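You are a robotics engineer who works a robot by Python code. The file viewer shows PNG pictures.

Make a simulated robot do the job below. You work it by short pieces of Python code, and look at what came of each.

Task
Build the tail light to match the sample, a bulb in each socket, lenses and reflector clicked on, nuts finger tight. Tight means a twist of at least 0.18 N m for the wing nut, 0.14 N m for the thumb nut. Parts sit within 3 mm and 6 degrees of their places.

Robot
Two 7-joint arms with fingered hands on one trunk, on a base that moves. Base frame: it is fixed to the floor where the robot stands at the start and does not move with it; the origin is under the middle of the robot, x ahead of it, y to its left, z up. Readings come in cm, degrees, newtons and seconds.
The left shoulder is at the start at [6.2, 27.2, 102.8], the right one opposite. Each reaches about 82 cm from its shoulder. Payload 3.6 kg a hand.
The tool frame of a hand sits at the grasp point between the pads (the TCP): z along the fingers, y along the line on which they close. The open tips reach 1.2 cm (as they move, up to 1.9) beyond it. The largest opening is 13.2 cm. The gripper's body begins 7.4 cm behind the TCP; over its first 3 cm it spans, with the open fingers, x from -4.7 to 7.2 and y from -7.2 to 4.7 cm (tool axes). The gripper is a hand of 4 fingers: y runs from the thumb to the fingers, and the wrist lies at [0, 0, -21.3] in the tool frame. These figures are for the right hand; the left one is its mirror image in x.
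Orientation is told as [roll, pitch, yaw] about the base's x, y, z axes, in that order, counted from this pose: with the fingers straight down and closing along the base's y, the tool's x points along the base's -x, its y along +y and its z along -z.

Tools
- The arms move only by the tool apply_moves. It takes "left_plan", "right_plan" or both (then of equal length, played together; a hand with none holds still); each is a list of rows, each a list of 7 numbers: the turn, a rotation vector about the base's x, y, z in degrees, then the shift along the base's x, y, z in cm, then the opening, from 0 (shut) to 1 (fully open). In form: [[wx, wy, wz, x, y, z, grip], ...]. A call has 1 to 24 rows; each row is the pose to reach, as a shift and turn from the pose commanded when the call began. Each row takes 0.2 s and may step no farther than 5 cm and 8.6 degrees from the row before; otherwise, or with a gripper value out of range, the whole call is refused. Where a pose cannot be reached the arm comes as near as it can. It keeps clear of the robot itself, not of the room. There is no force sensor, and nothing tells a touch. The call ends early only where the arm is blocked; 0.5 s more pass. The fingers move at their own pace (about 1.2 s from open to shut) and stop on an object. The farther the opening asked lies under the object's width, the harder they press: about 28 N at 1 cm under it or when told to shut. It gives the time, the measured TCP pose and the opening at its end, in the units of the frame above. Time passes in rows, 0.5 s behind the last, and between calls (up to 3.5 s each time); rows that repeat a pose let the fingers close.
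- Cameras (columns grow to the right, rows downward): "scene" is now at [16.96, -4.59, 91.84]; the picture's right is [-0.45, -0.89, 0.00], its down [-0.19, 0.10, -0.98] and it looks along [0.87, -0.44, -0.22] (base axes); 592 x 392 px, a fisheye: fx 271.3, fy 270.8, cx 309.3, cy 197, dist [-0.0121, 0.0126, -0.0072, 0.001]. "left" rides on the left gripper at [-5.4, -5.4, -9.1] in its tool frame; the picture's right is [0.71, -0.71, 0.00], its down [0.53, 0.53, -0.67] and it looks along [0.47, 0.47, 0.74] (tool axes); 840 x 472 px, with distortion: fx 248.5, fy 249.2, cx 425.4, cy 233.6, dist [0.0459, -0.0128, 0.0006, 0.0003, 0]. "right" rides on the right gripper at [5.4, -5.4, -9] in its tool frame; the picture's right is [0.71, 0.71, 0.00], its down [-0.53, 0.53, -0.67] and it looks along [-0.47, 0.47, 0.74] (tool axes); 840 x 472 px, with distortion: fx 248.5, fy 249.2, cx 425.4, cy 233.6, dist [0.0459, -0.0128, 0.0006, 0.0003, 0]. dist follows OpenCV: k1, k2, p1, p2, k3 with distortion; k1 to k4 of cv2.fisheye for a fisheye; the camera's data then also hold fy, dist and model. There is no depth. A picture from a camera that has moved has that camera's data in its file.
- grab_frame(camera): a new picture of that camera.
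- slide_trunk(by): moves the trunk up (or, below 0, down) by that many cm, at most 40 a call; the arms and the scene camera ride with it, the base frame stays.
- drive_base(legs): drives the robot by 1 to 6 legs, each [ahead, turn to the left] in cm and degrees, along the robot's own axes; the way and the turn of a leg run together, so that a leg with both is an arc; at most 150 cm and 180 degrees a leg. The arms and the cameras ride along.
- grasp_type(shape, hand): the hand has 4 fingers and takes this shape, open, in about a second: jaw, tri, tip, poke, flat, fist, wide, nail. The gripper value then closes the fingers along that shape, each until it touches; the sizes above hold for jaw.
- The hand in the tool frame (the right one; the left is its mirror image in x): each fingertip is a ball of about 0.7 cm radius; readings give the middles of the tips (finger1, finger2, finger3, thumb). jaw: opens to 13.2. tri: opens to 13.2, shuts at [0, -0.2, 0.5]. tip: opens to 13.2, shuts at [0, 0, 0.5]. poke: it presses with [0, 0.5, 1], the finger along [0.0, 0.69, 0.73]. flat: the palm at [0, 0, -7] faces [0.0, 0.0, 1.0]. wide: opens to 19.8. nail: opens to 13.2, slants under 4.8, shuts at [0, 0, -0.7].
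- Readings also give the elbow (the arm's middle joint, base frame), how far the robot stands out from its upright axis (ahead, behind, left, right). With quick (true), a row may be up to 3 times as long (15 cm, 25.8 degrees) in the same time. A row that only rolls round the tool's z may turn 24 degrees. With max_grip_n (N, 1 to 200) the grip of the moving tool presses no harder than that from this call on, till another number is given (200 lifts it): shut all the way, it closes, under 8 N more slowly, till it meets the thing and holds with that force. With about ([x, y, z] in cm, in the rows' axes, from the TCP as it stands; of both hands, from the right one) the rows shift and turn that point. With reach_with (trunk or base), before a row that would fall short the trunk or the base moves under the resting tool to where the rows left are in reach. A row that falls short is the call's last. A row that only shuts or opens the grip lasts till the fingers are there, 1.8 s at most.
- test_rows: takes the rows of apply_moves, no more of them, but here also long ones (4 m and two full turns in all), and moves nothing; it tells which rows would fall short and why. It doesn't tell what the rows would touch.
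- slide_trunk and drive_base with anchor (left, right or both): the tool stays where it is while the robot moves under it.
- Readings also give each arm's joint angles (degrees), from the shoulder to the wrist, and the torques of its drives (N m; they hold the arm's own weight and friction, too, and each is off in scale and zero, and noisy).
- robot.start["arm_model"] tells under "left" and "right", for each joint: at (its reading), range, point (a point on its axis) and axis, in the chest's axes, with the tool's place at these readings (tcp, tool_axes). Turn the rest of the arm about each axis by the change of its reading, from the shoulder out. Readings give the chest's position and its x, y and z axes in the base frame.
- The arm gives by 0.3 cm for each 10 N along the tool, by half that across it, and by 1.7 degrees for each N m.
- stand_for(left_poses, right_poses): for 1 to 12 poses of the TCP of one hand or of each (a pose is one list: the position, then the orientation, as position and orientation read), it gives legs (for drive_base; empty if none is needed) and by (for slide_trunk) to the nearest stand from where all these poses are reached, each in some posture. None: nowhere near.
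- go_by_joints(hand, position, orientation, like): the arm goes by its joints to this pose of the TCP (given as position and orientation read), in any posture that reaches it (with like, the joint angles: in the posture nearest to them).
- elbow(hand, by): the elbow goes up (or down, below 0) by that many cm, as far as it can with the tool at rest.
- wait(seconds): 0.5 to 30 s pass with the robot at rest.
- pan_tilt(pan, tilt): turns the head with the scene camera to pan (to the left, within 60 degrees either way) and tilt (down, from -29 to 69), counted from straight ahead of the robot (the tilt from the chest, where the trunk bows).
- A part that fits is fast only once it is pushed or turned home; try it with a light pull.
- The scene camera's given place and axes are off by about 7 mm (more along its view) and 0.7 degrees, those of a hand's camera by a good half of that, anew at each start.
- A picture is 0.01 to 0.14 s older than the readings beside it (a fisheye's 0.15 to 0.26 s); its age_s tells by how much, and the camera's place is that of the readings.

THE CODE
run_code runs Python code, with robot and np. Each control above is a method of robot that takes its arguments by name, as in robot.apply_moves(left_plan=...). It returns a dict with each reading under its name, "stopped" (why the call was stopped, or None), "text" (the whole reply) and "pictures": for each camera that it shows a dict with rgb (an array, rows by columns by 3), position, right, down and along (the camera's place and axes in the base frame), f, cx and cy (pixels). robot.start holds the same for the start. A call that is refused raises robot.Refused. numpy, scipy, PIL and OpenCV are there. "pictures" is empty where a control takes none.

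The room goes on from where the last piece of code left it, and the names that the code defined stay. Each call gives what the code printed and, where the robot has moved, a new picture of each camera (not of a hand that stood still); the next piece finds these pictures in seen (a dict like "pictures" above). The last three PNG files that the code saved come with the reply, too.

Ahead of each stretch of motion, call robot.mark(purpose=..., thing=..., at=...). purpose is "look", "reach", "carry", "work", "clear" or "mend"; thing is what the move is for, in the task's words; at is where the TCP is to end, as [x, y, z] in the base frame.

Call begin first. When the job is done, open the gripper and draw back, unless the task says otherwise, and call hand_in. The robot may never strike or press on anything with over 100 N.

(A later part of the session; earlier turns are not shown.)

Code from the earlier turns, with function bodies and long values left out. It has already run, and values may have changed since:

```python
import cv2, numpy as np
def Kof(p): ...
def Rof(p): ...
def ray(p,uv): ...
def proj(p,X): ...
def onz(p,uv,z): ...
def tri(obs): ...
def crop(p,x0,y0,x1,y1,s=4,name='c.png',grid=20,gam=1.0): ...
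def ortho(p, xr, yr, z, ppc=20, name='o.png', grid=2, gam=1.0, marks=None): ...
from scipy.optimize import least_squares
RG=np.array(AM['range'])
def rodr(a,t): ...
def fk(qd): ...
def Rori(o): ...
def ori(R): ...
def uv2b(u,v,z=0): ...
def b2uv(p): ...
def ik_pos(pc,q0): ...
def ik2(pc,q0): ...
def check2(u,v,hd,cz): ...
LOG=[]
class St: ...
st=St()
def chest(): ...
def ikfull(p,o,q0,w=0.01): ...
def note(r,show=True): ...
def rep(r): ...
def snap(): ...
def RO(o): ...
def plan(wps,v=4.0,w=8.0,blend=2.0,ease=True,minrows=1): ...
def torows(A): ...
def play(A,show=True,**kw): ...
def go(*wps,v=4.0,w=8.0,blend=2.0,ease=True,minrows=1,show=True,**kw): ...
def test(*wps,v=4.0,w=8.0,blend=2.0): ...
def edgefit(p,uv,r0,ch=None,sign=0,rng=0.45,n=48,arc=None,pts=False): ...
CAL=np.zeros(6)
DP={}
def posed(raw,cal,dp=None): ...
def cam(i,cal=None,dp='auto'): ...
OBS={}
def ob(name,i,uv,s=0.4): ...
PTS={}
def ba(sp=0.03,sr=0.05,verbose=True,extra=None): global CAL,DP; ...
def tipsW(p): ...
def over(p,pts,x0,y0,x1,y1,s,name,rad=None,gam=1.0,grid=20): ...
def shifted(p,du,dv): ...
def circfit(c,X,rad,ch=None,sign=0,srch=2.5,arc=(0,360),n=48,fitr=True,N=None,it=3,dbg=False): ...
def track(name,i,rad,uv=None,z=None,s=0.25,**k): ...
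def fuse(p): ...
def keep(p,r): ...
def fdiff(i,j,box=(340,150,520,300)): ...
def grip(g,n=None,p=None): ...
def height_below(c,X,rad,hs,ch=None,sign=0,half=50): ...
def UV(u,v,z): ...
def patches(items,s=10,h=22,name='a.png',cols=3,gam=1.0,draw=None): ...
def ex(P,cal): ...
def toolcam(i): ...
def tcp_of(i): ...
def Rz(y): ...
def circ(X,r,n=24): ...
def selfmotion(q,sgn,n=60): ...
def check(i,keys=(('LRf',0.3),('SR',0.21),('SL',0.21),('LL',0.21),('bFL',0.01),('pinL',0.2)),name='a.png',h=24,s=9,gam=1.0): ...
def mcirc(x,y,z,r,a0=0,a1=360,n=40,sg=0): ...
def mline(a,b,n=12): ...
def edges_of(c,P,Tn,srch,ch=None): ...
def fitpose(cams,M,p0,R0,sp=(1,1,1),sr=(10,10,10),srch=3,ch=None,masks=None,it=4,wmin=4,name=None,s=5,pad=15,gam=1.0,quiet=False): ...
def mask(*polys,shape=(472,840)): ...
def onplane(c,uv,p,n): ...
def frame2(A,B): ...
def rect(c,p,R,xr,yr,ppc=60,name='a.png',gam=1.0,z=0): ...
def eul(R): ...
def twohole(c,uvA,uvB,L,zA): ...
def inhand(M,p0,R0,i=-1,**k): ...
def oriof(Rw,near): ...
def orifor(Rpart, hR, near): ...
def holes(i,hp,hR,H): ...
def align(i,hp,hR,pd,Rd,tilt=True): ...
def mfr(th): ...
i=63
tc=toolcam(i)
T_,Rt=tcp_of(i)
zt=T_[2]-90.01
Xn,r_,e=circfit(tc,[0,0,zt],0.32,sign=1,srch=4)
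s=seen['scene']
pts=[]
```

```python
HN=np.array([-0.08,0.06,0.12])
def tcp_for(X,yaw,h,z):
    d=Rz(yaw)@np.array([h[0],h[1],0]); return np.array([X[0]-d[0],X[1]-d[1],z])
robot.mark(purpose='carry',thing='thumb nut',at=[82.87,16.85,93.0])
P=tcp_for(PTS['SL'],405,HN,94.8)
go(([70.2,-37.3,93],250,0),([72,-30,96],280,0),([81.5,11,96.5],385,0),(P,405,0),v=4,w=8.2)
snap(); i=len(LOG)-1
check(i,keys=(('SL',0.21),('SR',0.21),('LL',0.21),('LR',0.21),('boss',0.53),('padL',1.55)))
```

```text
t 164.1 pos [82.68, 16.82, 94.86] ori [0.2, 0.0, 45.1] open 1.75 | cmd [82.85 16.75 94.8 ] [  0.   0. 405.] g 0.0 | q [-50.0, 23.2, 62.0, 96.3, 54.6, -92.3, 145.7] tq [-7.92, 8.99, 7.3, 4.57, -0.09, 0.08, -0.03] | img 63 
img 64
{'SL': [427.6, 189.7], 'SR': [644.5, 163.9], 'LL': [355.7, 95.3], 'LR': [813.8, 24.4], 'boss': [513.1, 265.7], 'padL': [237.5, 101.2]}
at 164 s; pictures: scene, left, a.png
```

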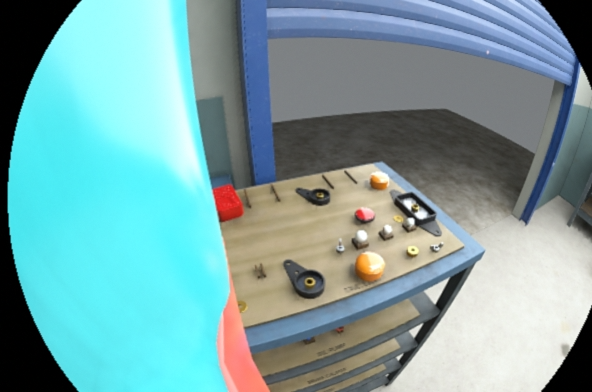

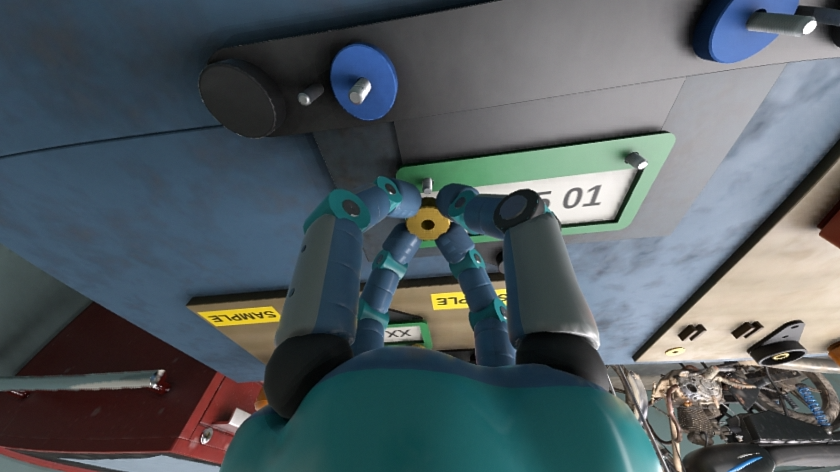

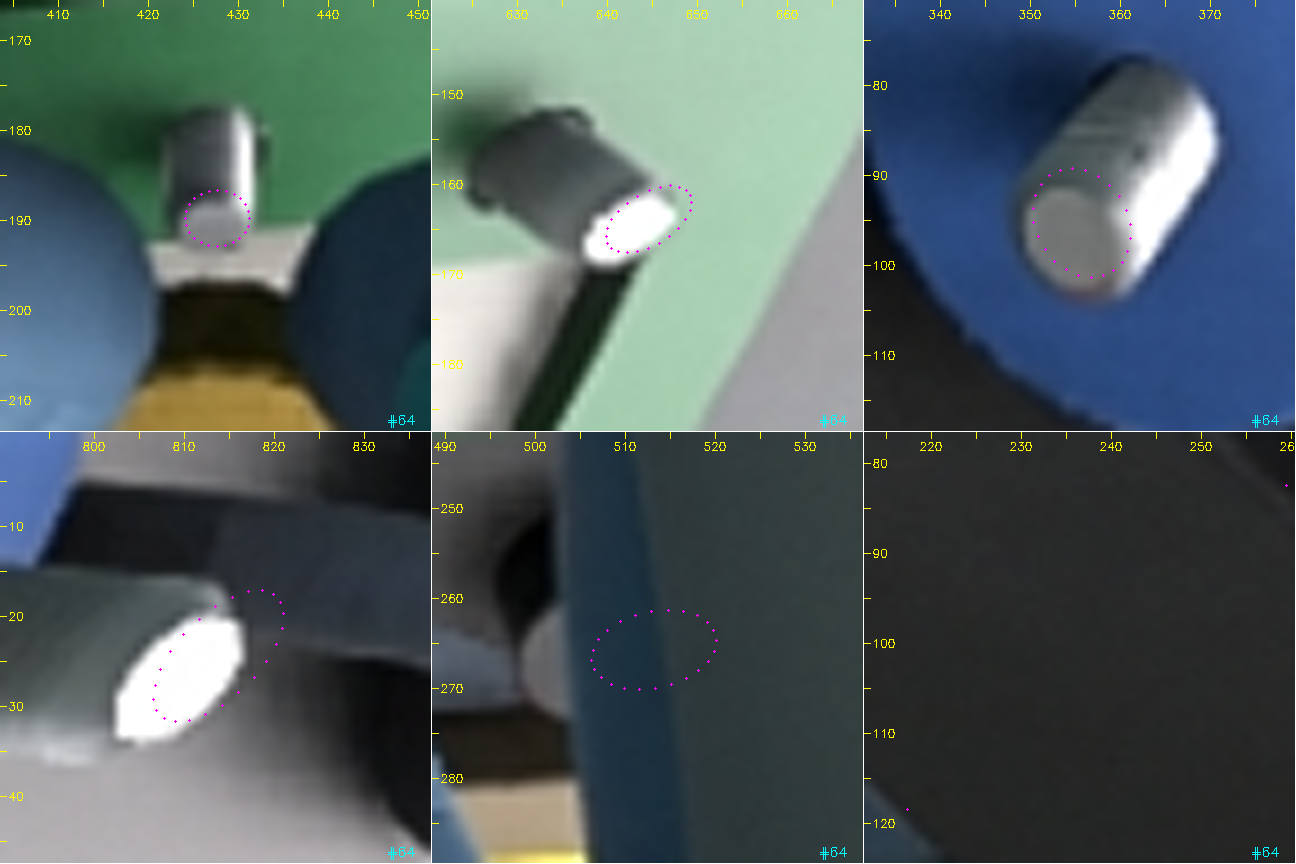

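```python
i=64
ob('SL',i,(427.1,190.6),0.3); ob('SR',i,(642.6,165.1),0.35); ob('LL',i,(355.2,96.8),0.3); ob('LR',i,(809.6,26.9),0.6)
import time; t0=time.time()
ba(0.06,0.09,verbose=['SL','SR','LL','LR'],extra=ex); print(time.time()-t0, DP[i].round(2))
tc=toolcam(i); Xn,r_,e=circfit(tc,HN,0.32,sign=1,srch=4); print(Xn,r_,e, proj(tc,Xn))
T_,Rt=tcp_of(i); print('tcp',T_,'nut',T_+Rt@Xn, 'nut bottom',T_+Rt@(Xn+[0,0,1.17]),'stud',PTS['SL'])
```

```text
CAL [-0.21 -0.   -0.53 -0.28 -0.15  0.07] sd [0.03 0.05 0.05 0.07 0.06 0.05] cost 54.8
LR        [90.26  3.96 93.25] uv [89.98 -8.17] sd [0.03 0.03 0.07] [(10, 0.2), (11, 0.2), (16, 0.1), (17, 0.3), (23, 0.1), (24, 0.2), (48, 0.2), (49, 0.4), (57, 0.1), (58, 0.3), (64, 0.2)]
LL        [88.07 19.76 93.24] uv [89.92  7.79] sd [0.03 0.04 0.07] [(10, 0.7), (11, 0.1), (12, 0.2), (13, 0.4), (14, 0.2), (23, 0.3), (48, 0.2), (49, 0.3), (57, 0.1), (58, 0.1), (64, 0.1)]
SR        [84.42  5.37 91.76] uv [84.38 -5.99] sd [0.03 0.02 0.07] [(9, 0.2), (10, 0.5), (11, 0.3), (12, 0.2), (13, 0.5), (14, 0.1), (16, 0.4), (40, 0.1), (49, 0.1), (52, 0.1), (57, 0.2), (64, 0.1)]
SL        [82.85 16.85 91.76] uv [84.36  5.59] sd [0.03 0.03 0.07] [(9, 0.1), (10, 0.4), (11, 0.1), (12, 0.4), (13, 0.4), (14, 0.1), (23, 0.2), (24, 0.2), (40, 0.2), (52, 0.2), (57, 0.1), (64, 0.1)]
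22.37375831604004 [ 0.04 -0.01  0.03  0.02  0.03 -0.04]
[-0.08  0.03  0.12] 0.33090508363415977 0.04790239790945938 [[427.38 224.51]]
tcp [82.72 16.76 94.87] nut [82.75 16.84 94.75] nut bottom [82.75 16.84 93.58] stud [82.85 16.85 91.76]
at 164 s; pictures: none, as the robot has not moved
```

```python
HN=np.array([-0.08,0.04,0.12])
go((st.p+[0.10,0.01,-1.6],405,0),v=0.7)
snap(); i=len(LOG)-1
check(i,keys=(('SL',0.21),('SR',0.21),('LL',0.21),('LR',0.21),('pinL',0.15),('SLf',0.3)))
```

```text
t 165.4 pos [82.85, 16.77, 93.24] ori [0.2, 0.0, 45.0] open 1.75 | cmd [82.95 16.76 93.2 ] [  0.   0. 405.] g 0.0 | q [-48.8, 23.0, 60.9, 93.9, 53.3, -90.3, 144.5] tq [-7.25, 8.63, 7.51, 4.4, -0.03, 0.09, -0.01] | img 64 
img 65
{'SL': [427.7, 209.7], 'SR': [663.6, 183.7], 'LL': [347.2, 114.9], 'LR': [857.8, 42.1], 'pinL': [289.4, 115.1], 'SLf': [427.7, 194.0]}
at 165 s; pictures: scene, left, a.png
```

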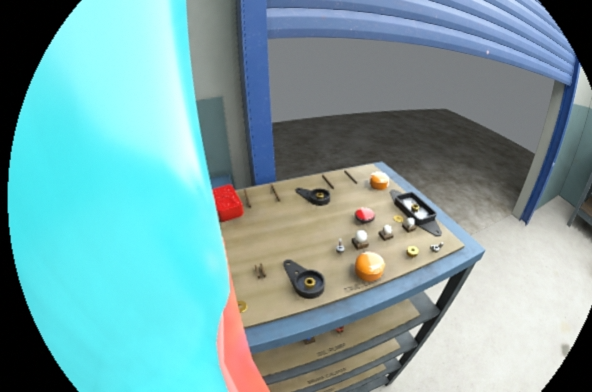

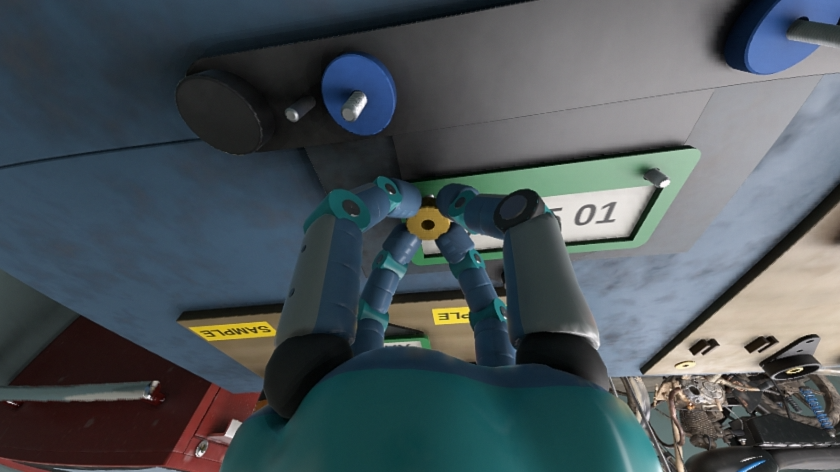

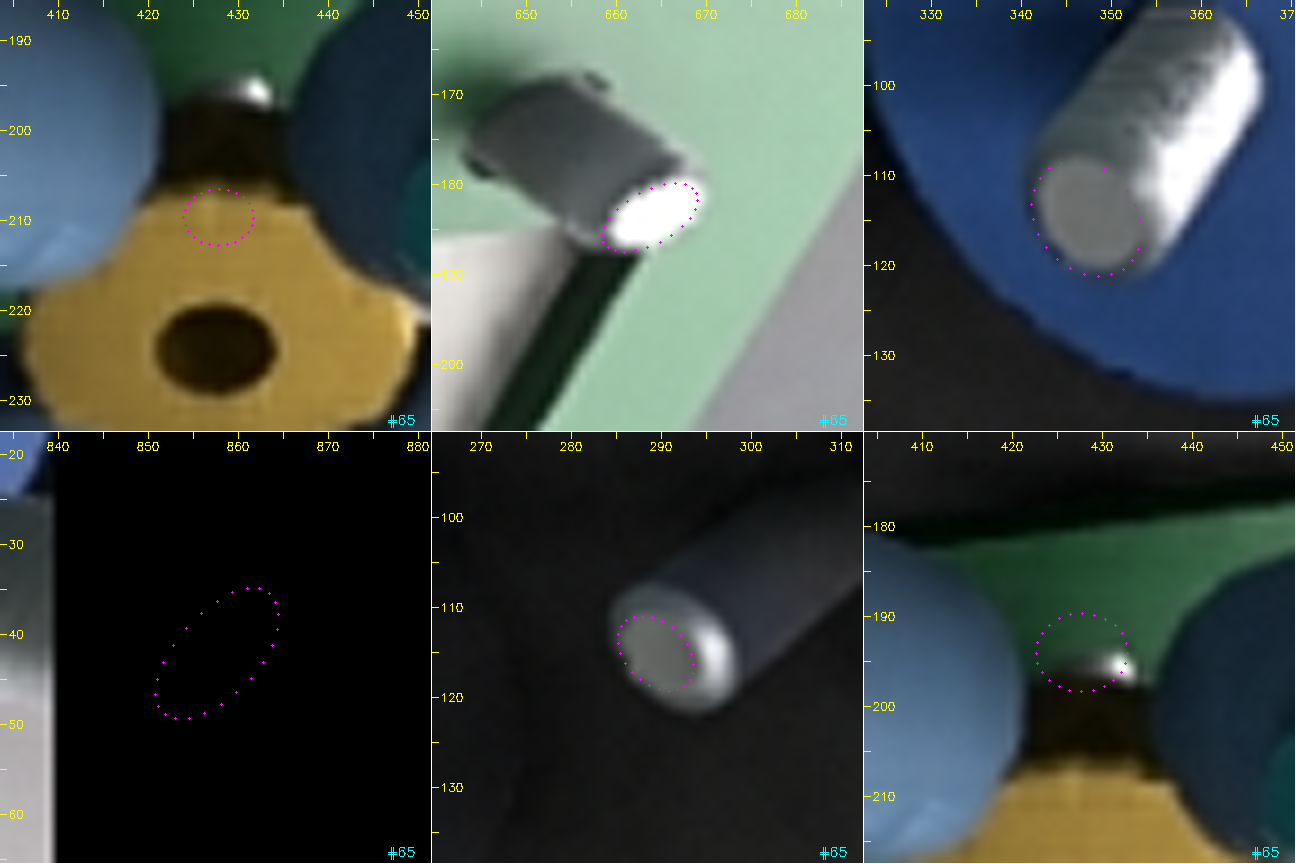

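```python
def loc(i,sp=0.06,sr=0.09,quiet=False):
    i%=len(LOG); L=[(PTS[k],*OBS[k][i]) for k in OBS if i in OBS[k] and k in PTS and len(OBS[k])>1]
    X=np.array([l[0] for l in L]); U_=np.array([l[1] for l in L]); S=np.array([l[2] for l in L])
    f=lambda x:np.r_[x[:3]/sp,x[3:]/sr,((proj(cam(i,CAL,x),X)-U_)/S[:,None]).ravel()]
    r=least_squares(f,np.zeros(6),loss='soft_l1',f_scale=2); DP[i]=r.x
    if not quiet: print('loc',i,r.x.round(2),'res',np.linalg.norm(proj(cam(i),X)-U_,axis=1).round(1),'tcp',tcp_of(i)[0].round(3))
def where(i,h):
    T_,Rt=tcp_of(i%len(LOG)); return T_+Rt@np.array(h,float)
i=65
ob('SR',i,(664.3,183.4),0.35); ob('LL',i,(347.8,114.2),0.3); ob('pinL',i,(289.8,115.3),0.4); loc(i)
Xn,r_,e=circfit(toolcam(i),HN,0.32,sign=1,srch=4); print(Xn)
print(where(i,Xn+[0,0,1.17]),PTS['SL'])
```

```text
loc 65 [-0.01  0.02  0.   -0.    0.01  0.02] res [0.3 0.  0.5] tcp [82.88 16.81 93.22]
[-0.08  0.03  0.12]
[82.91 16.89 91.93] [82.85 16.85 91.76]
at 165 s; pictures: none, as the robot has not moved
```

```python
robot.mark(purpose='work',thing='thumb nut',at=[82.85,16.85,92.0])
go((st.p+[-0.06,-0.04,-0.1],405,0),(st.p+[-0.06,-0.04,-0.5],405,0),v=0.15,blend=0)
snap(); i=len(LOG)-1
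Xn,r_,e=circfit(toolcam(i),HN,0.32,sign=1,srch=4); print(Xn)
check(i,keys=(('SL',0.21),('SR',0.21),('LL',0.21),('pinL',0.15)))
```

```text
t 166.9 pos [82.89, 16.76, 92.77] ori [0.2, 0.0, 45.0] open 1.74 | cmd [82.89 16.72 92.7 ] [  0.   0. 405.] g 0.0 | q [-48.5, 22.7, 60.5, 93.5, 52.8, -89.7, 144.3] tq [-6.98, 8.61, 7.3, 4.18, -0.03, 0.12, -0.04] | img 65 
img 66
[-0.07  0.03  0.12]
{'SL': [427.3, 215.0], 'SR': [670.6, 188.5], 'LL': [342.9, 119.2], 'pinL': [283.2, 119.2]}
at 167 s; pictures: scene, left, a.png
```

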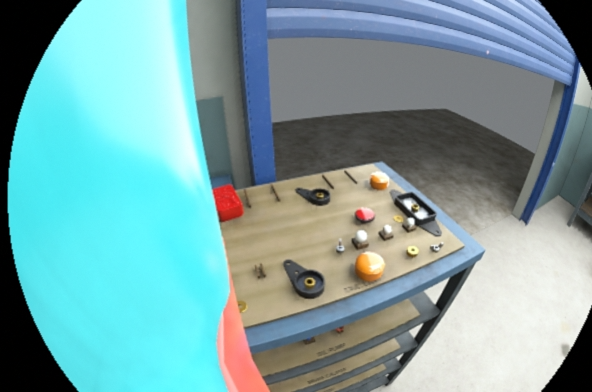

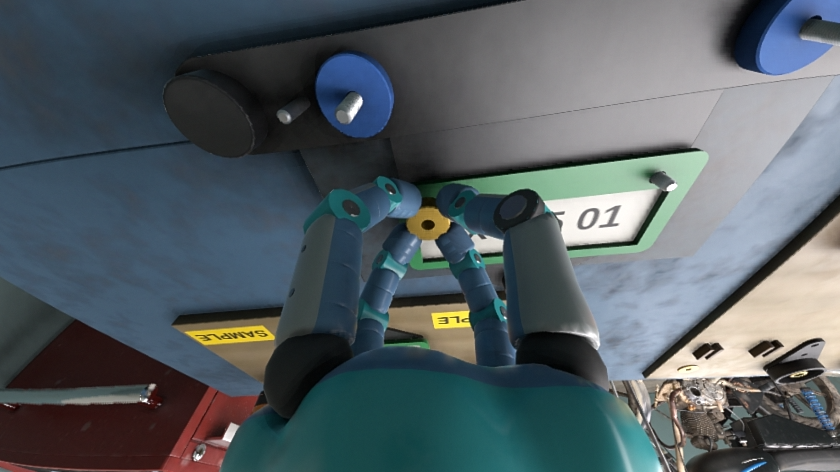

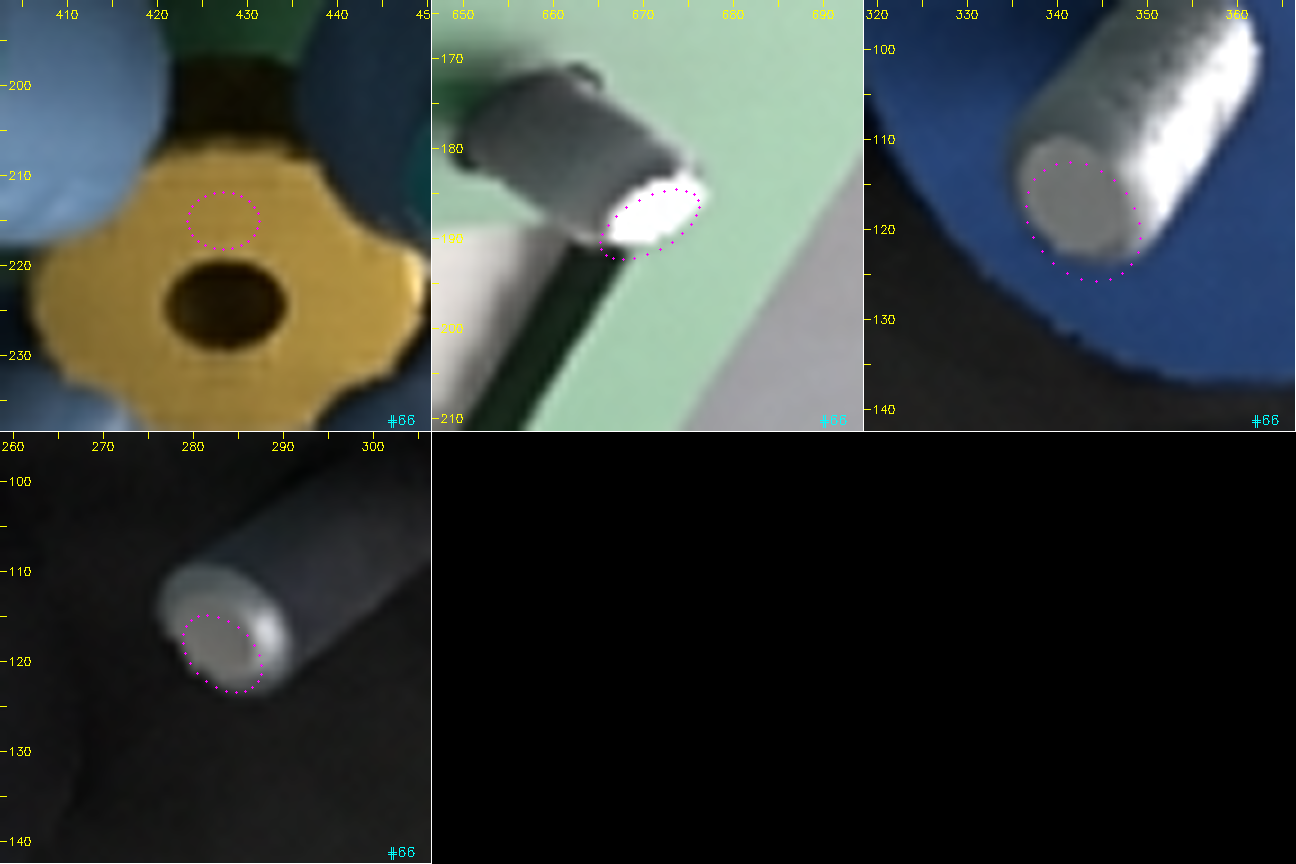

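```python
i=66
ob('SR',i,(671.4,186.8),0.35); ob('LL',i,(342.4,116.9),0.3); ob('pinL',i,(282.4,117.7),0.4); loc(i); print(where(i,Xn+[0,0,1.17]))
go((st.p+[0,0,-0.25],405,0),v=0.15,blend=0)
snap(); i=len(LOG)-1
Xn,r_,e=circfit(toolcam(i),HN,0.32,sign=1,srch=4); print(Xn)
check(i,keys=(('SL',0.21),('SR',0.21),('LL',0.21)))
```

```text
loc 66 [-0.06 -0.    0.01  0.02 -0.02  0.04] res [0.2 0.1 0.4] tcp [82.81 16.77 92.74]
[82.84 16.84 91.45]
t 168.0 pos [82.88, 16.88, 92.48] ori [0.2, 0.0, 45.0] open 1.72 | cmd [82.89 16.72 92.45] [  0.   0. 405.] g 0.0 | q [-48.3, 22.6, 60.3, 93.1, 52.7, -89.5, 144.1] tq [-7.13, 8.56, 7.62, 4.44, -0.03, 0.2, -0.04] | img 66 
img 67
[-0.07  0.03  0.12]
{'SL': [428.1, 217.8], 'SR': [675.4, 191.3], 'LL': [342.4, 121.5]}
at 168 s; pictures: scene, a.png
```

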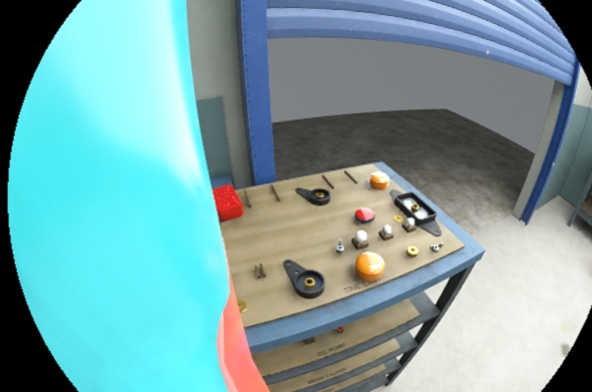

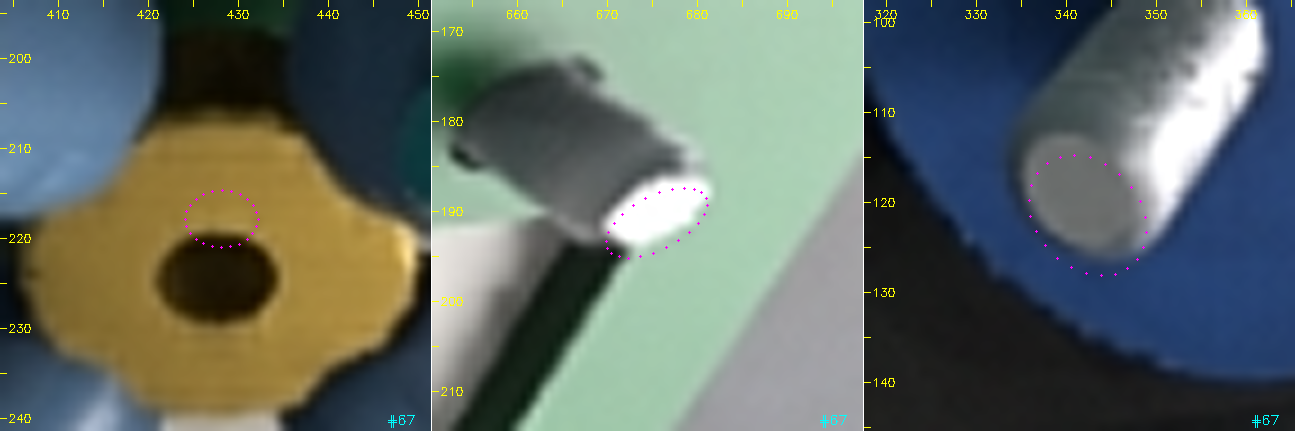

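```python
i=67
ob('SR',i,(675.6,189.8),0.35); ob('LL',i,(341.7,119.2),0.3); loc(i); print(where(i,Xn+[0,0,1.17]))
go((st.p+[0,0,-0.35],405,0),v=0.15,blend=0)
snap(); i=len(LOG)-1
Xn,r_,e=circfit(toolcam(i),HN,0.32,sign=1,srch=4); print(Xn)
check(i,keys=(('SL',0.21),('SR',0.21),('LL',0.21)))
```

```text
loc 67 [-0.06 -0.01  0.02  0.01 -0.02 -0.01] res [0. 0.] tcp [82.81 16.79 92.51]
[82.84 16.86 91.22]
t 169.3 pos [82.94, 16.77, 92.43] ori [0.2, 0.0, 45.0] open 1.72 | cmd [82.89 16.72 92.1 ] [  0.   0. 405.] g 0.0 | q [-48.1, 22.6, 60.2, 92.8, 52.5, -89.3, 144.0] tq [-6.34, 9.23, 6.71, 3.93, -0.02, 0.62, -0.04] | img 67 
img 68
[-0.02  0.09  0.12]
{'SL': [427.3, 219.9], 'SR': [675.5, 193.7], 'LL': [340.6, 124.1]}
at 169 s; pictures: scene, a.png
```

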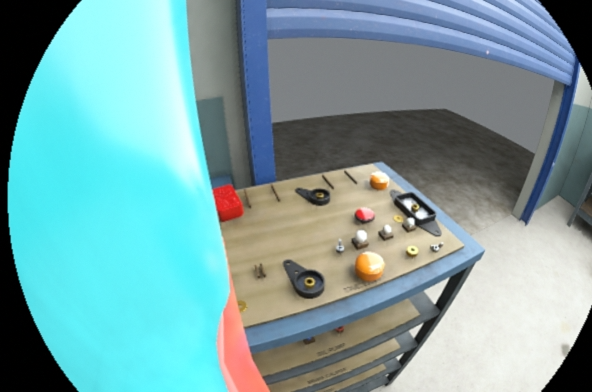

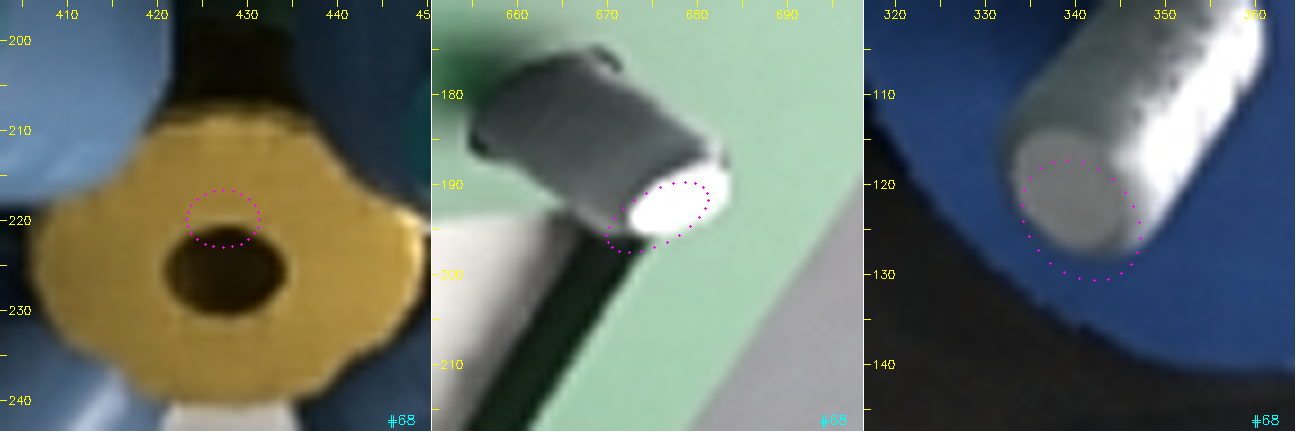

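```python
def roll(yaw,dz=0.0,w=18,show=True,**kw):
    d=yaw-st.o[2]; n=int(np.ceil(abs(d)/w))+(1 if abs(d)>2*w else 0); wt=np.ones(n)
    if n>2: wt[0]=0.55; wt[-1]=0.45
    t=np.cumsum(wt)/wt.sum()
    return play([np.r_[st.p+[0,0,dz*x],st.o[:2],st.o[2]+d*x,st.g] for x in t],show,**kw)
roll(105,0.0,w=16)
snap(); i=len(LOG)-1
Xn,r_,e=circfit(toolcam(i),HN,0.32,sign=1,srch=4); print(Xn)
check(i,keys=(('SL',0.21),('SR',0.21),('LL',0.21)))
```

```text
t 173.8 pos [82.87, 16.95, 92.15] ori [-0.1, 0.0, 104.8] open 1.81 | cmd [82.89 16.72 92.1 ] [  0.   0. 105.] g 0.0 | q [-56.4, 28.5, 50.5, 92.5, 61.5, -79.3, -150.0] tq [-7.0, 7.71, 6.0, 2.65, 0.06, 0.11, -0.09] | img 68 
img 69
[-0.03  0.06  0.12]
{'SL': [429.3, 222.8], 'SR': [522.6, 317.4], 'LL': [525.1, 129.1]}
at 174 s; pictures: scene, left, a.png
```

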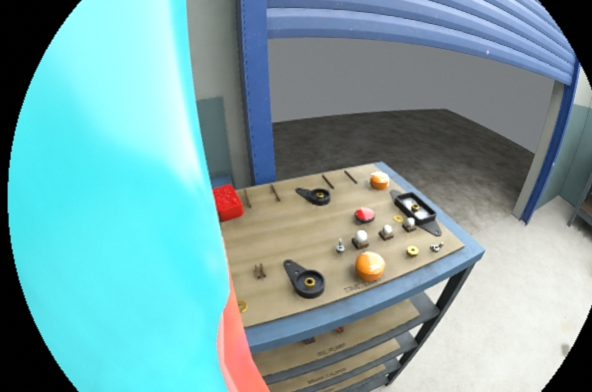

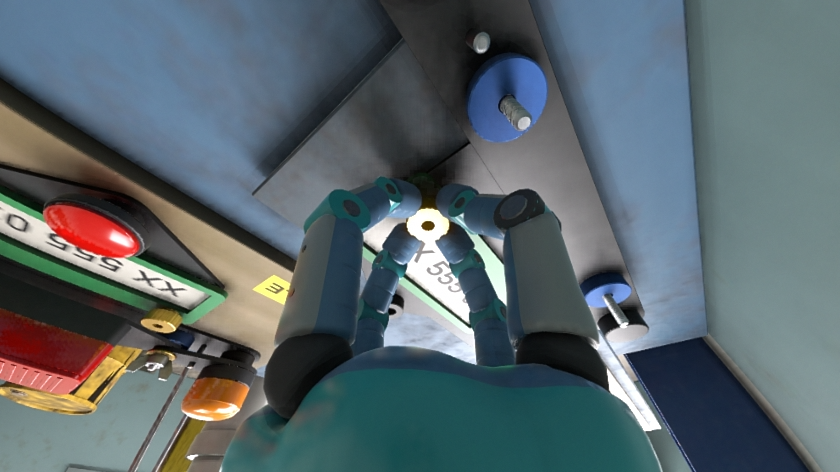

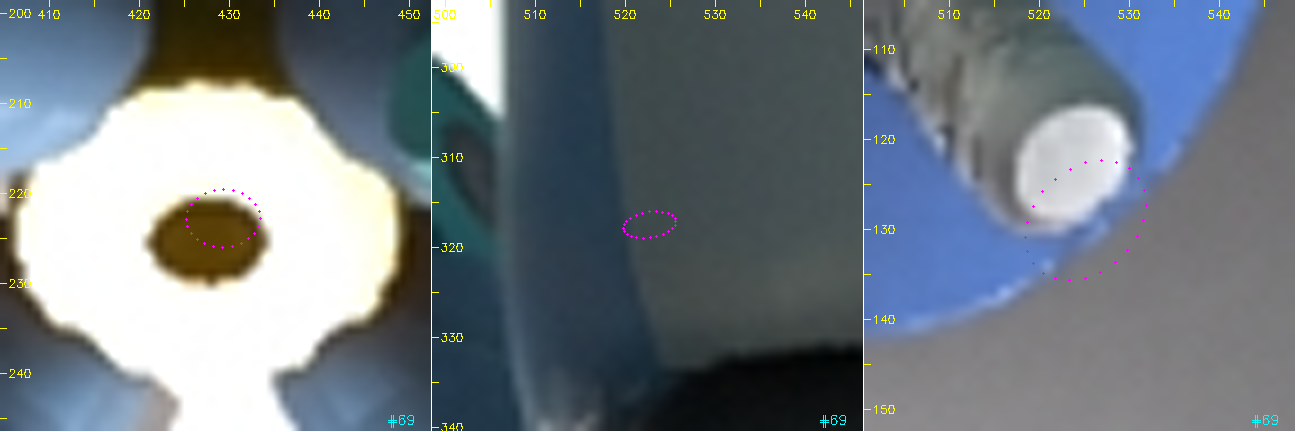

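```python
check(69,keys=(('LL',0.21),('pinL',0.15),('LR',0.21),('boss',0.53),('padR',1.55),('LRf',0.3)))
ob('SR',68,(677.9,192.0),0.35); ob('LL',68,(339.3,120.8),0.3); loc(68)
```

```text
{'LL': [525.1, 129.1], 'pinL': [482.6, 47.9], 'LR': [626.0, 325.9], 'boss': [390.8, 314.0], 'padR': [627.7, 333.9], 'LRf': [600.7, 287.3]}
loc 68 [-0.11 -0.01 -0.04 -0.02 -0.02  0.01] res [0.1 0.1] tcp [82.81 16.76 92.34]
at 174 s; pictures: a.png
```

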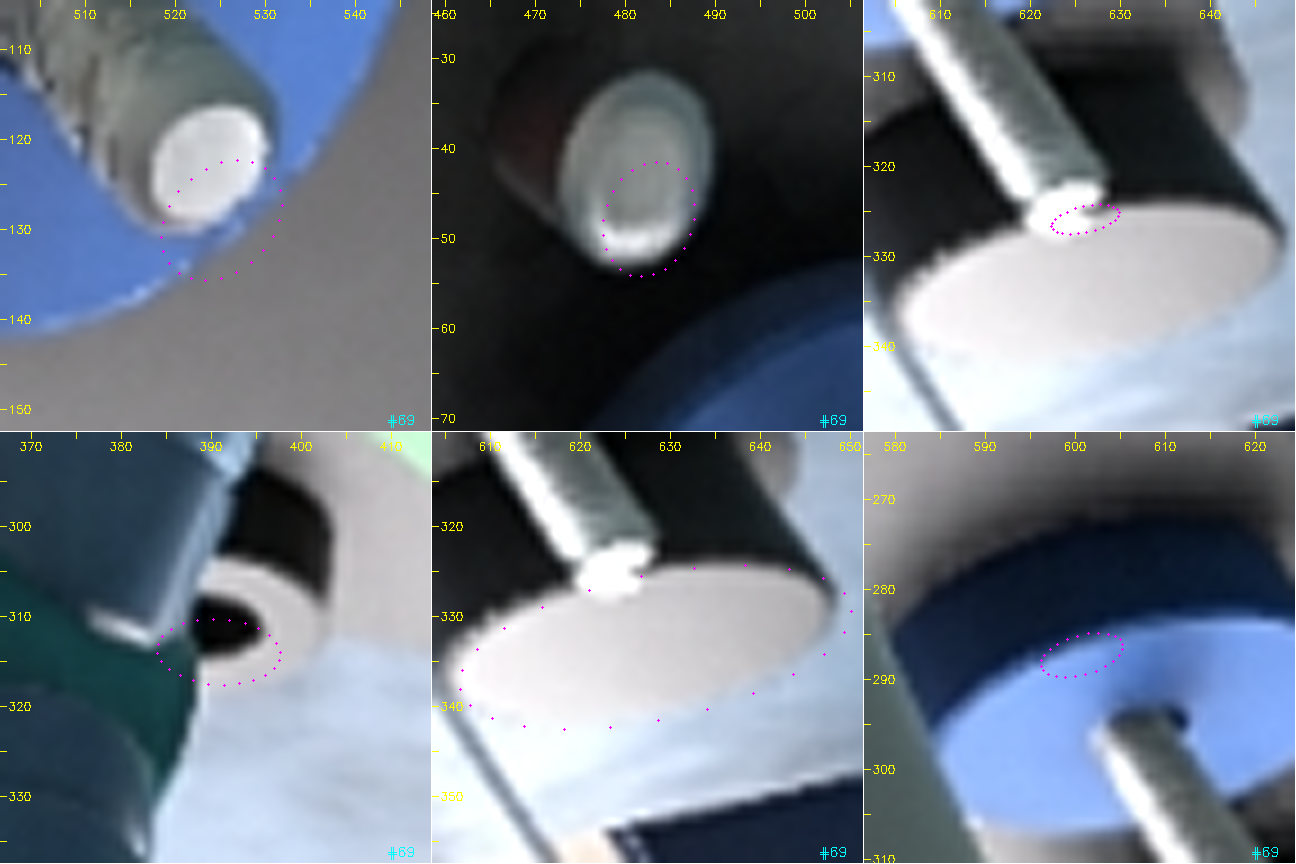

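```python
i=69
ob('LL',i,(523.8,122.8),0.3); ob('pinL',i,(481.5,42.0),0.5); ob('LR',i,(623.6,323.6),0.6); ob('padR',i,(626.4,332.8),0.5); loc(i)
def nut_z(i,S,uv=None,rad=0.32):
    # height of the nut's top on the stud axis S
    tc=toolcam(i); Xn,r_,e=circfit(tc,HN,rad,sign=1,srch=4); u=proj(tc,Xn)[0]; c=cam(i); d=ray(c,u)[0]
    t=((np.array(S[:2])-c['position'][:2])@d[:2])/(d[:2]@d[:2]); X=c['position']+t*d
    return X.round(3),round(r_,3),round(r_*t/np.linalg.norm(Xn-tc['position']),3)
for j in (66,67,68,69): print(j,nut_z(j,PTS['SL']))
```

```text
loc 69 [-0.04 -0.15  0.11 -0.02 -0.01 -0.15] res [1.1 0.6 0.7 0.8] tcp [82.85 16.77 92.27]
66 (array([82.85, 16.84, 92.64]), np.float64(0.331), np.float64(0.331))
67 (array([82.85, 16.86, 92.41]), np.float64(0.332), np.float64(0.331))
68 (array([82.85, 16.83, 92.33]), np.float64(0.331), np.float64(0.327))
69 (array([82.83, 16.86, 92.25]), np.float64(0.317), np.float64(0.314))
at 174 s; pictures: none, as the robot has not moved
```

```python
def rewind(yaw,gopen=0.24,gshut=0.0,w=23,n=None,close=True):
    A=[np.r_[st.p,st.o,gopen]]; d=yaw-st.o[2]; k=int(np.ceil(abs(d)/w))+1; wt=np.ones(k); wt[0]=0.55; wt[-1]=0.45; t=np.cumsum(wt)/wt.sum()
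    A+=[np.r_[st.p,st.o[:2],st.o[2]+d*x,gopen] for x in t]
    if close: A.append(np.r_[A[-1][:6],gshut])
    return play(A,**({} if n is None else {'max_grip_n':n}))
rewind(405); print(st.r['left_fingertips'])
snap(); i=len(LOG)-1
check(i,keys=(('SL',0.21),('SR',0.21),('LL',0.21)))
```

```text
t 179.6 pos [82.89, 16.91, 92.14] ori [0.0, -0.1, 45.2] open 1.83 | cmd [82.89 16.72 92.1 ] [  0.   0. 405.] g 0.0 | q [-4.2, 18.2, 109.9, 92.7, -2.5, -111.3, 97.6] tq [-2.55, 10.75, -0.1, 6.7, 0.21, 0.15, -0.04] | img 69 
[[-1.47, -0.02, 0.56], [-0.04, 1.56, 0.46], [1.5, 0.02, 0.54], [0.06, -1.51, 0.49]]
img 70
{'SL': [429.7, 222.3], 'SR': [682.8, 196.0], 'LL': [342.3, 124.9]}
at 180 s; pictures: scene, left, a.png
```

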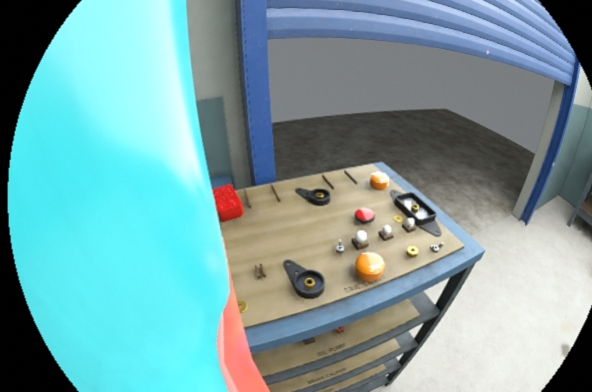

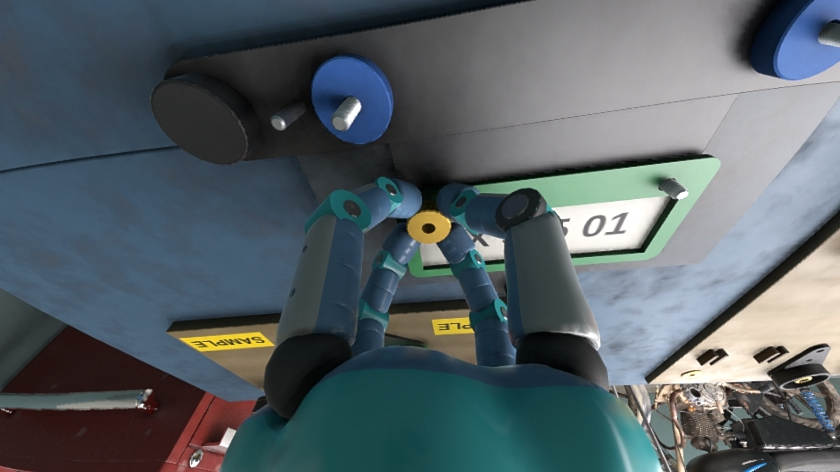

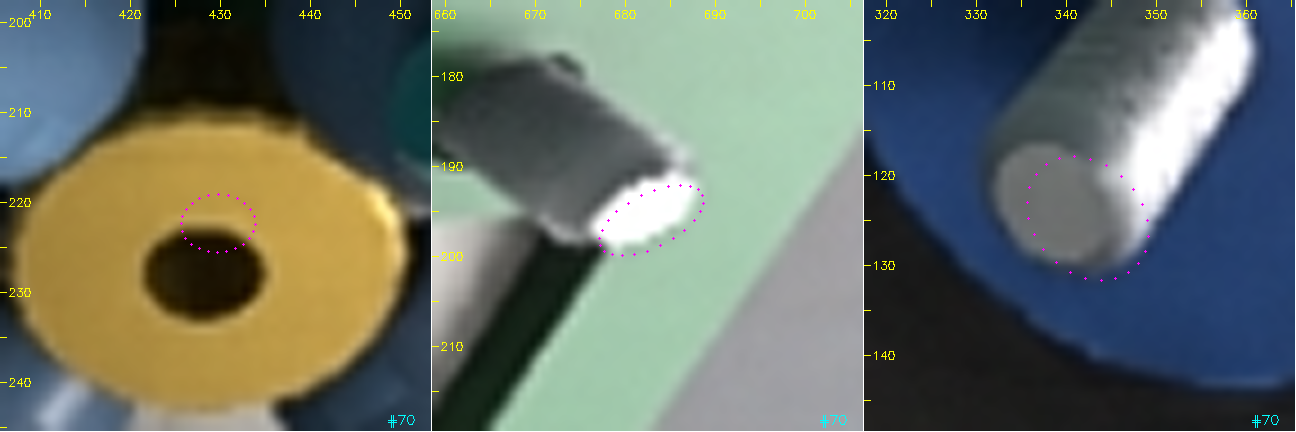

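```python
i=70
ob('SR',i,(682.0,194.9),0.35); ob('LL',i,(338.6,123.2),0.3); loc(i)
print(nut_z(i,PTS['SL'])); print(st.r['left_elbow'],st.r['chest position'],st.r['stands out'])
print(RG)
```

```text
loc 70 [-0.06 -0.09 -0.03  0.03 -0.02  0.03] res [0.1 0.1] tcp [82.8  16.79 92.08]
(array([82.85, 16.84, 92.26]), np.float64(0.339), np.float64(0.329))
[60.59, 0.16, 105.83] [22.28, -12.98, 134.39] [42.7, 25.9, 76.9, 53.8]
[[ -66.  170.]
 [ -23.  147.]
 [-147.  147.]
 [   2.  144.]
 [-164.  164.]
 [-115.  115.]
 [-172.  172.]]
at 180 s; pictures: none, as the robot has not moved
```

```python
def rollrows(yaw,w):
    d=yaw-st.o[2]; n=int(np.ceil(abs(d)/w))+1; wt=np.ones(n); wt[0]=0.55; wt[-1]=0.45; t=np.cumsum(wt)/wt.sum()
    return [np.r_[st.p,st.o[:2],st.o[2]+d*x,st.g] for x in t]
t=robot.test_rows(left_plan=torows(rollrows(105,20)))['text']; print(t)
if t.startswith('every row'):
    roll(105,w=20); print(st.r['left_elbow'])
    rewind(385,w=19); print(st.r['left_elbow'])
    snap(); i=len(LOG)-1
    check(i,keys=(('SL',0.21),('SR',0.21),('LL',0.21)))
```

```text
every row is in reach
left fingertips at the last pose, as now bent (base frame): [[82.5, 18.2, 91.6], [81.4, 16.4, 91.6], [83.3, 15.3, 91.6], [84.3, 17.2, 91.6]]
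t 183.2 pos [82.9, 16.93, 92.09] ori [0.0, -0.1, 105.0] open 1.85 | cmd [82.89 16.72 92.1 ] [  0.   0. 105.] g 0.0 | q [-56.9, 29.1, 49.5, 92.2, 62.2, -78.5, -149.5] tq [-7.72, 9.15, 8.21, 3.37, 0.23, 0.12, -0.08] | img 70 
[55.55, 22.02, 120.6]
t 189.3 pos [83.0, 16.88, 92.11] ori [0.1, -0.1, 24.8] open 1.74 | cmd [82.89 16.72 92.1 ] [  0.   0. 385.] g 0.0 | q [-8.5, 16.6, 105.0, 93.1, 3.9, -111.2, 82.9] tq [-4.28, 9.87, 1.5, 6.44, -0.2, 0.02, -0.01] | img 70 
[59.36, 1.71, 105.82]
img 71
{'SL': [428.3, 223.4], 'SR': [719.7, 104.2], 'LL': [303.4, 165.3]}
at 189 s; pictures: scene, left, a.png
```

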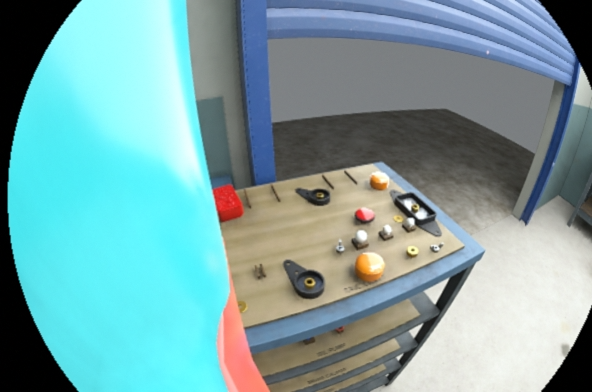

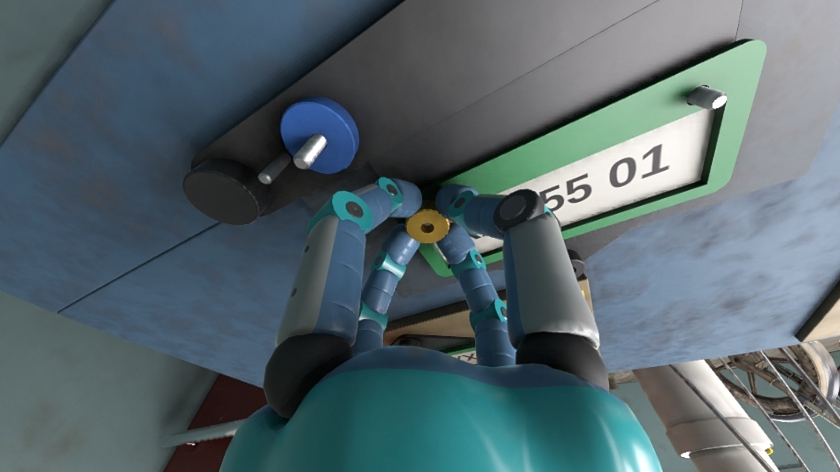

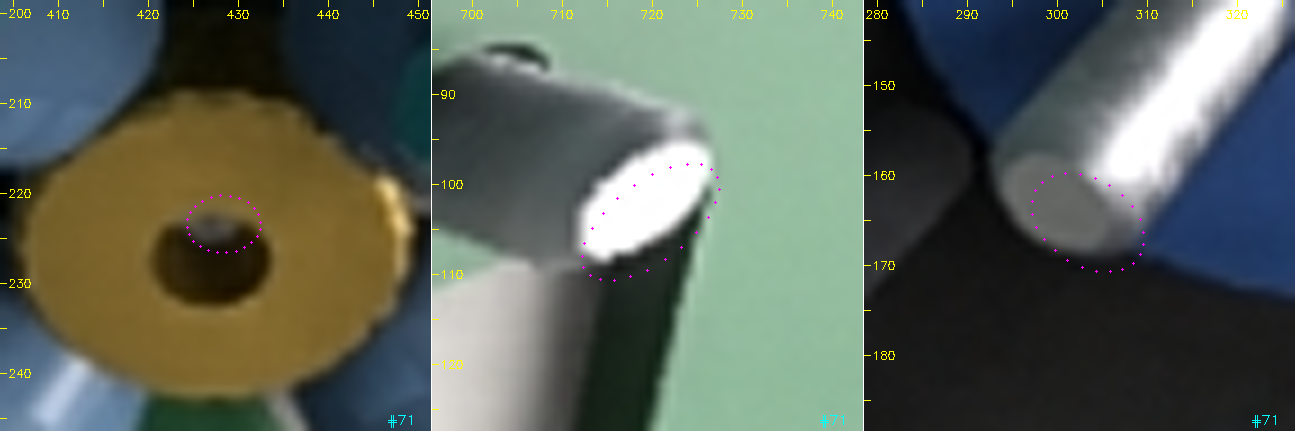

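```python
i=71
ob('SR',i,(719.2,101.7),0.35); ob('LL',i,(299.8,162.8),0.3); loc(i)
print(nut_z(i,PTS['SL']))
# seated nut on the sample, for comparison
crop(LOG[69],120,290,220,370,9,'a.png')
```

```text
loc 71 [-0.11 -0.05 -0.01  0.01 -0.02 -0.04] res [0.1 0. ] tcp [82.81 16.73 92.11]
(array([82.84, 16.83, 92.19]), np.float64(0.335), np.float64(0.328))
at 189 s; pictures: a.png
```

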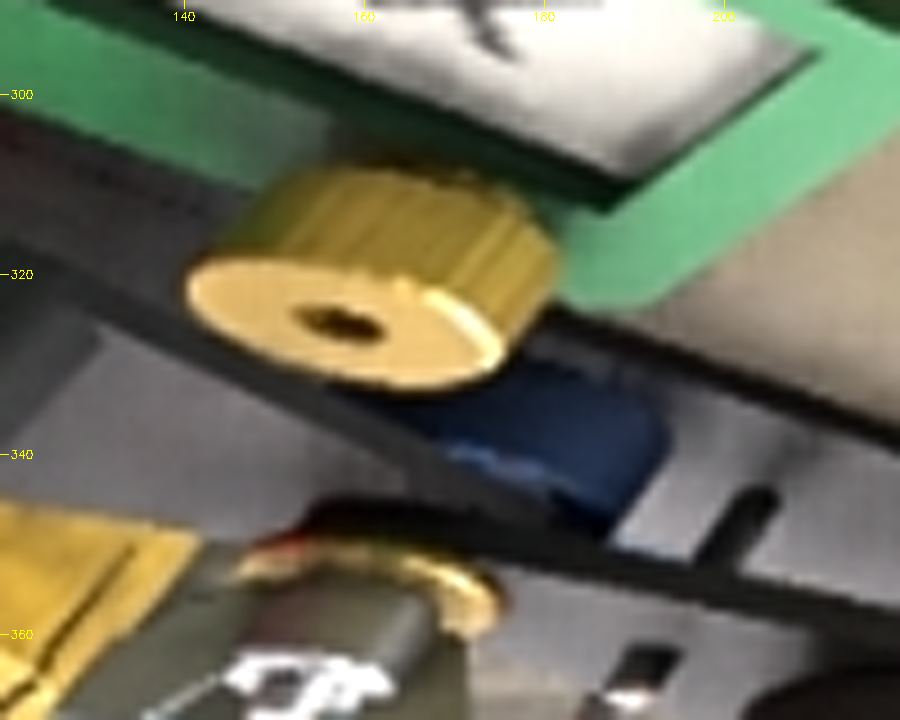

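```python
def tq7(): return st.r['left_joint torques'][6]
roll(95,w=20); print(st.r['left_fingertips'])
for k in range(2):
    if abs(tq7())>0.16: break
    rewind(455,w=23)
    snap()
    roll(95,w=22); print(st.r['left_fingertips'])
snap(); i=len(LOG)-1
check(i,keys=(('SL',0.21),('LL',0.21),('pinL',0.15)))
check(i-1,keys=(('SL',0.21),('LL',0.21),('pinL',0.15)),name='b.png')
```

```text
t 193.0 pos [82.87, 16.92, 92.01] ori [0.0, 0.0, 94.9] open 1.78 | cmd [82.89 16.72 92.1 ] [ 0.  0. 95.] g 0.0 | q [-58.0, 30.0, 48.1, 92.2, 63.3, -76.9, -159.0] tq [-7.57, 7.93, 7.18, 4.13, 0.79, -0.38, -0.08] | img 71 
[[-1.47, -0.02, 0.56], [0.02, 1.63, 0.48], [1.39, -0.01, 0.47], [-0.04, -1.36, 0.37]]
t 198.9 pos [82.84, 16.97, 92.02] ori [0.2, 0.1, 95.0] open 1.81 | cmd [82.89 16.72 92.1 ] [  0.   0. 455.] g 0.0 | q [5.3, 23.0, 120.9, 92.5, -17.0, -109.6, 135.0] tq [-1.61, 10.64, -1.77, 5.93, 0.07, 0.01, -0.01] | img 71 
img 72
t 203.5 pos [82.86, 17.01, 91.99] ori [0.1, 0.1, 95.3] open 1.73 | cmd [82.89 16.72 92.1 ] [ 0.  0. 95.] g 0.0 | q [-58.2, 30.2, 48.0, 92.3, 63.6, -76.9, -158.4] tq [-7.89, 8.87, 9.27, 4.62, 0.29, 0.11, -0.02] | img 72 
[[-1.67, 0.01, 0.53], [-0.01, 1.46, 0.5], [1.39, -0.01, 0.47], [-0.04, -1.53, 0.55]]
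t 210.3 pos [83.01, 16.75, 92.16] ori [-0.1, -0.1, 94.8] open 1.74 | cmd [82.89 16.72 92.1 ] [  0.   0. 455.] g 0.0 | q [4.9, 22.6, 120.3, 92.7, -16.2, -109.4, 135.5] tq [-1.4, 10.47, -1.71, 5.48, 0.25, 0.14, -0.03] | img 72 
img 73
t 214.5 pos [82.86, 16.77, 92.19] ori [0.4, 0.1, 95.5] open 1.67 | cmd [82.89 16.72 92.1 ] [ 0.  0. 95.] g 0.0 | q [-58.2, 30.4, 47.7, 92.0, 63.9, -76.7, -158.3] tq [-7.33, 8.64, 9.23, 2.95, -0.38, 0.43, -0.14] | img 73 
[[-1.61, -0.04, 0.56], [-0.07, 1.48, 0.47], [1.28, 0.03, 0.57], [0.0, -1.61, 0.52]]
img 74
{'SL': [427.7, 220.4], 'LL': [499.5, 110.4], 'pinL': [440.7, 34.5]}
{'SL': [426.5, 221.4], 'LL': [495.2, 111.3], 'pinL': [436.0, 37.4]}
at 215 s; pictures: scene, left, a.png, b.png
```

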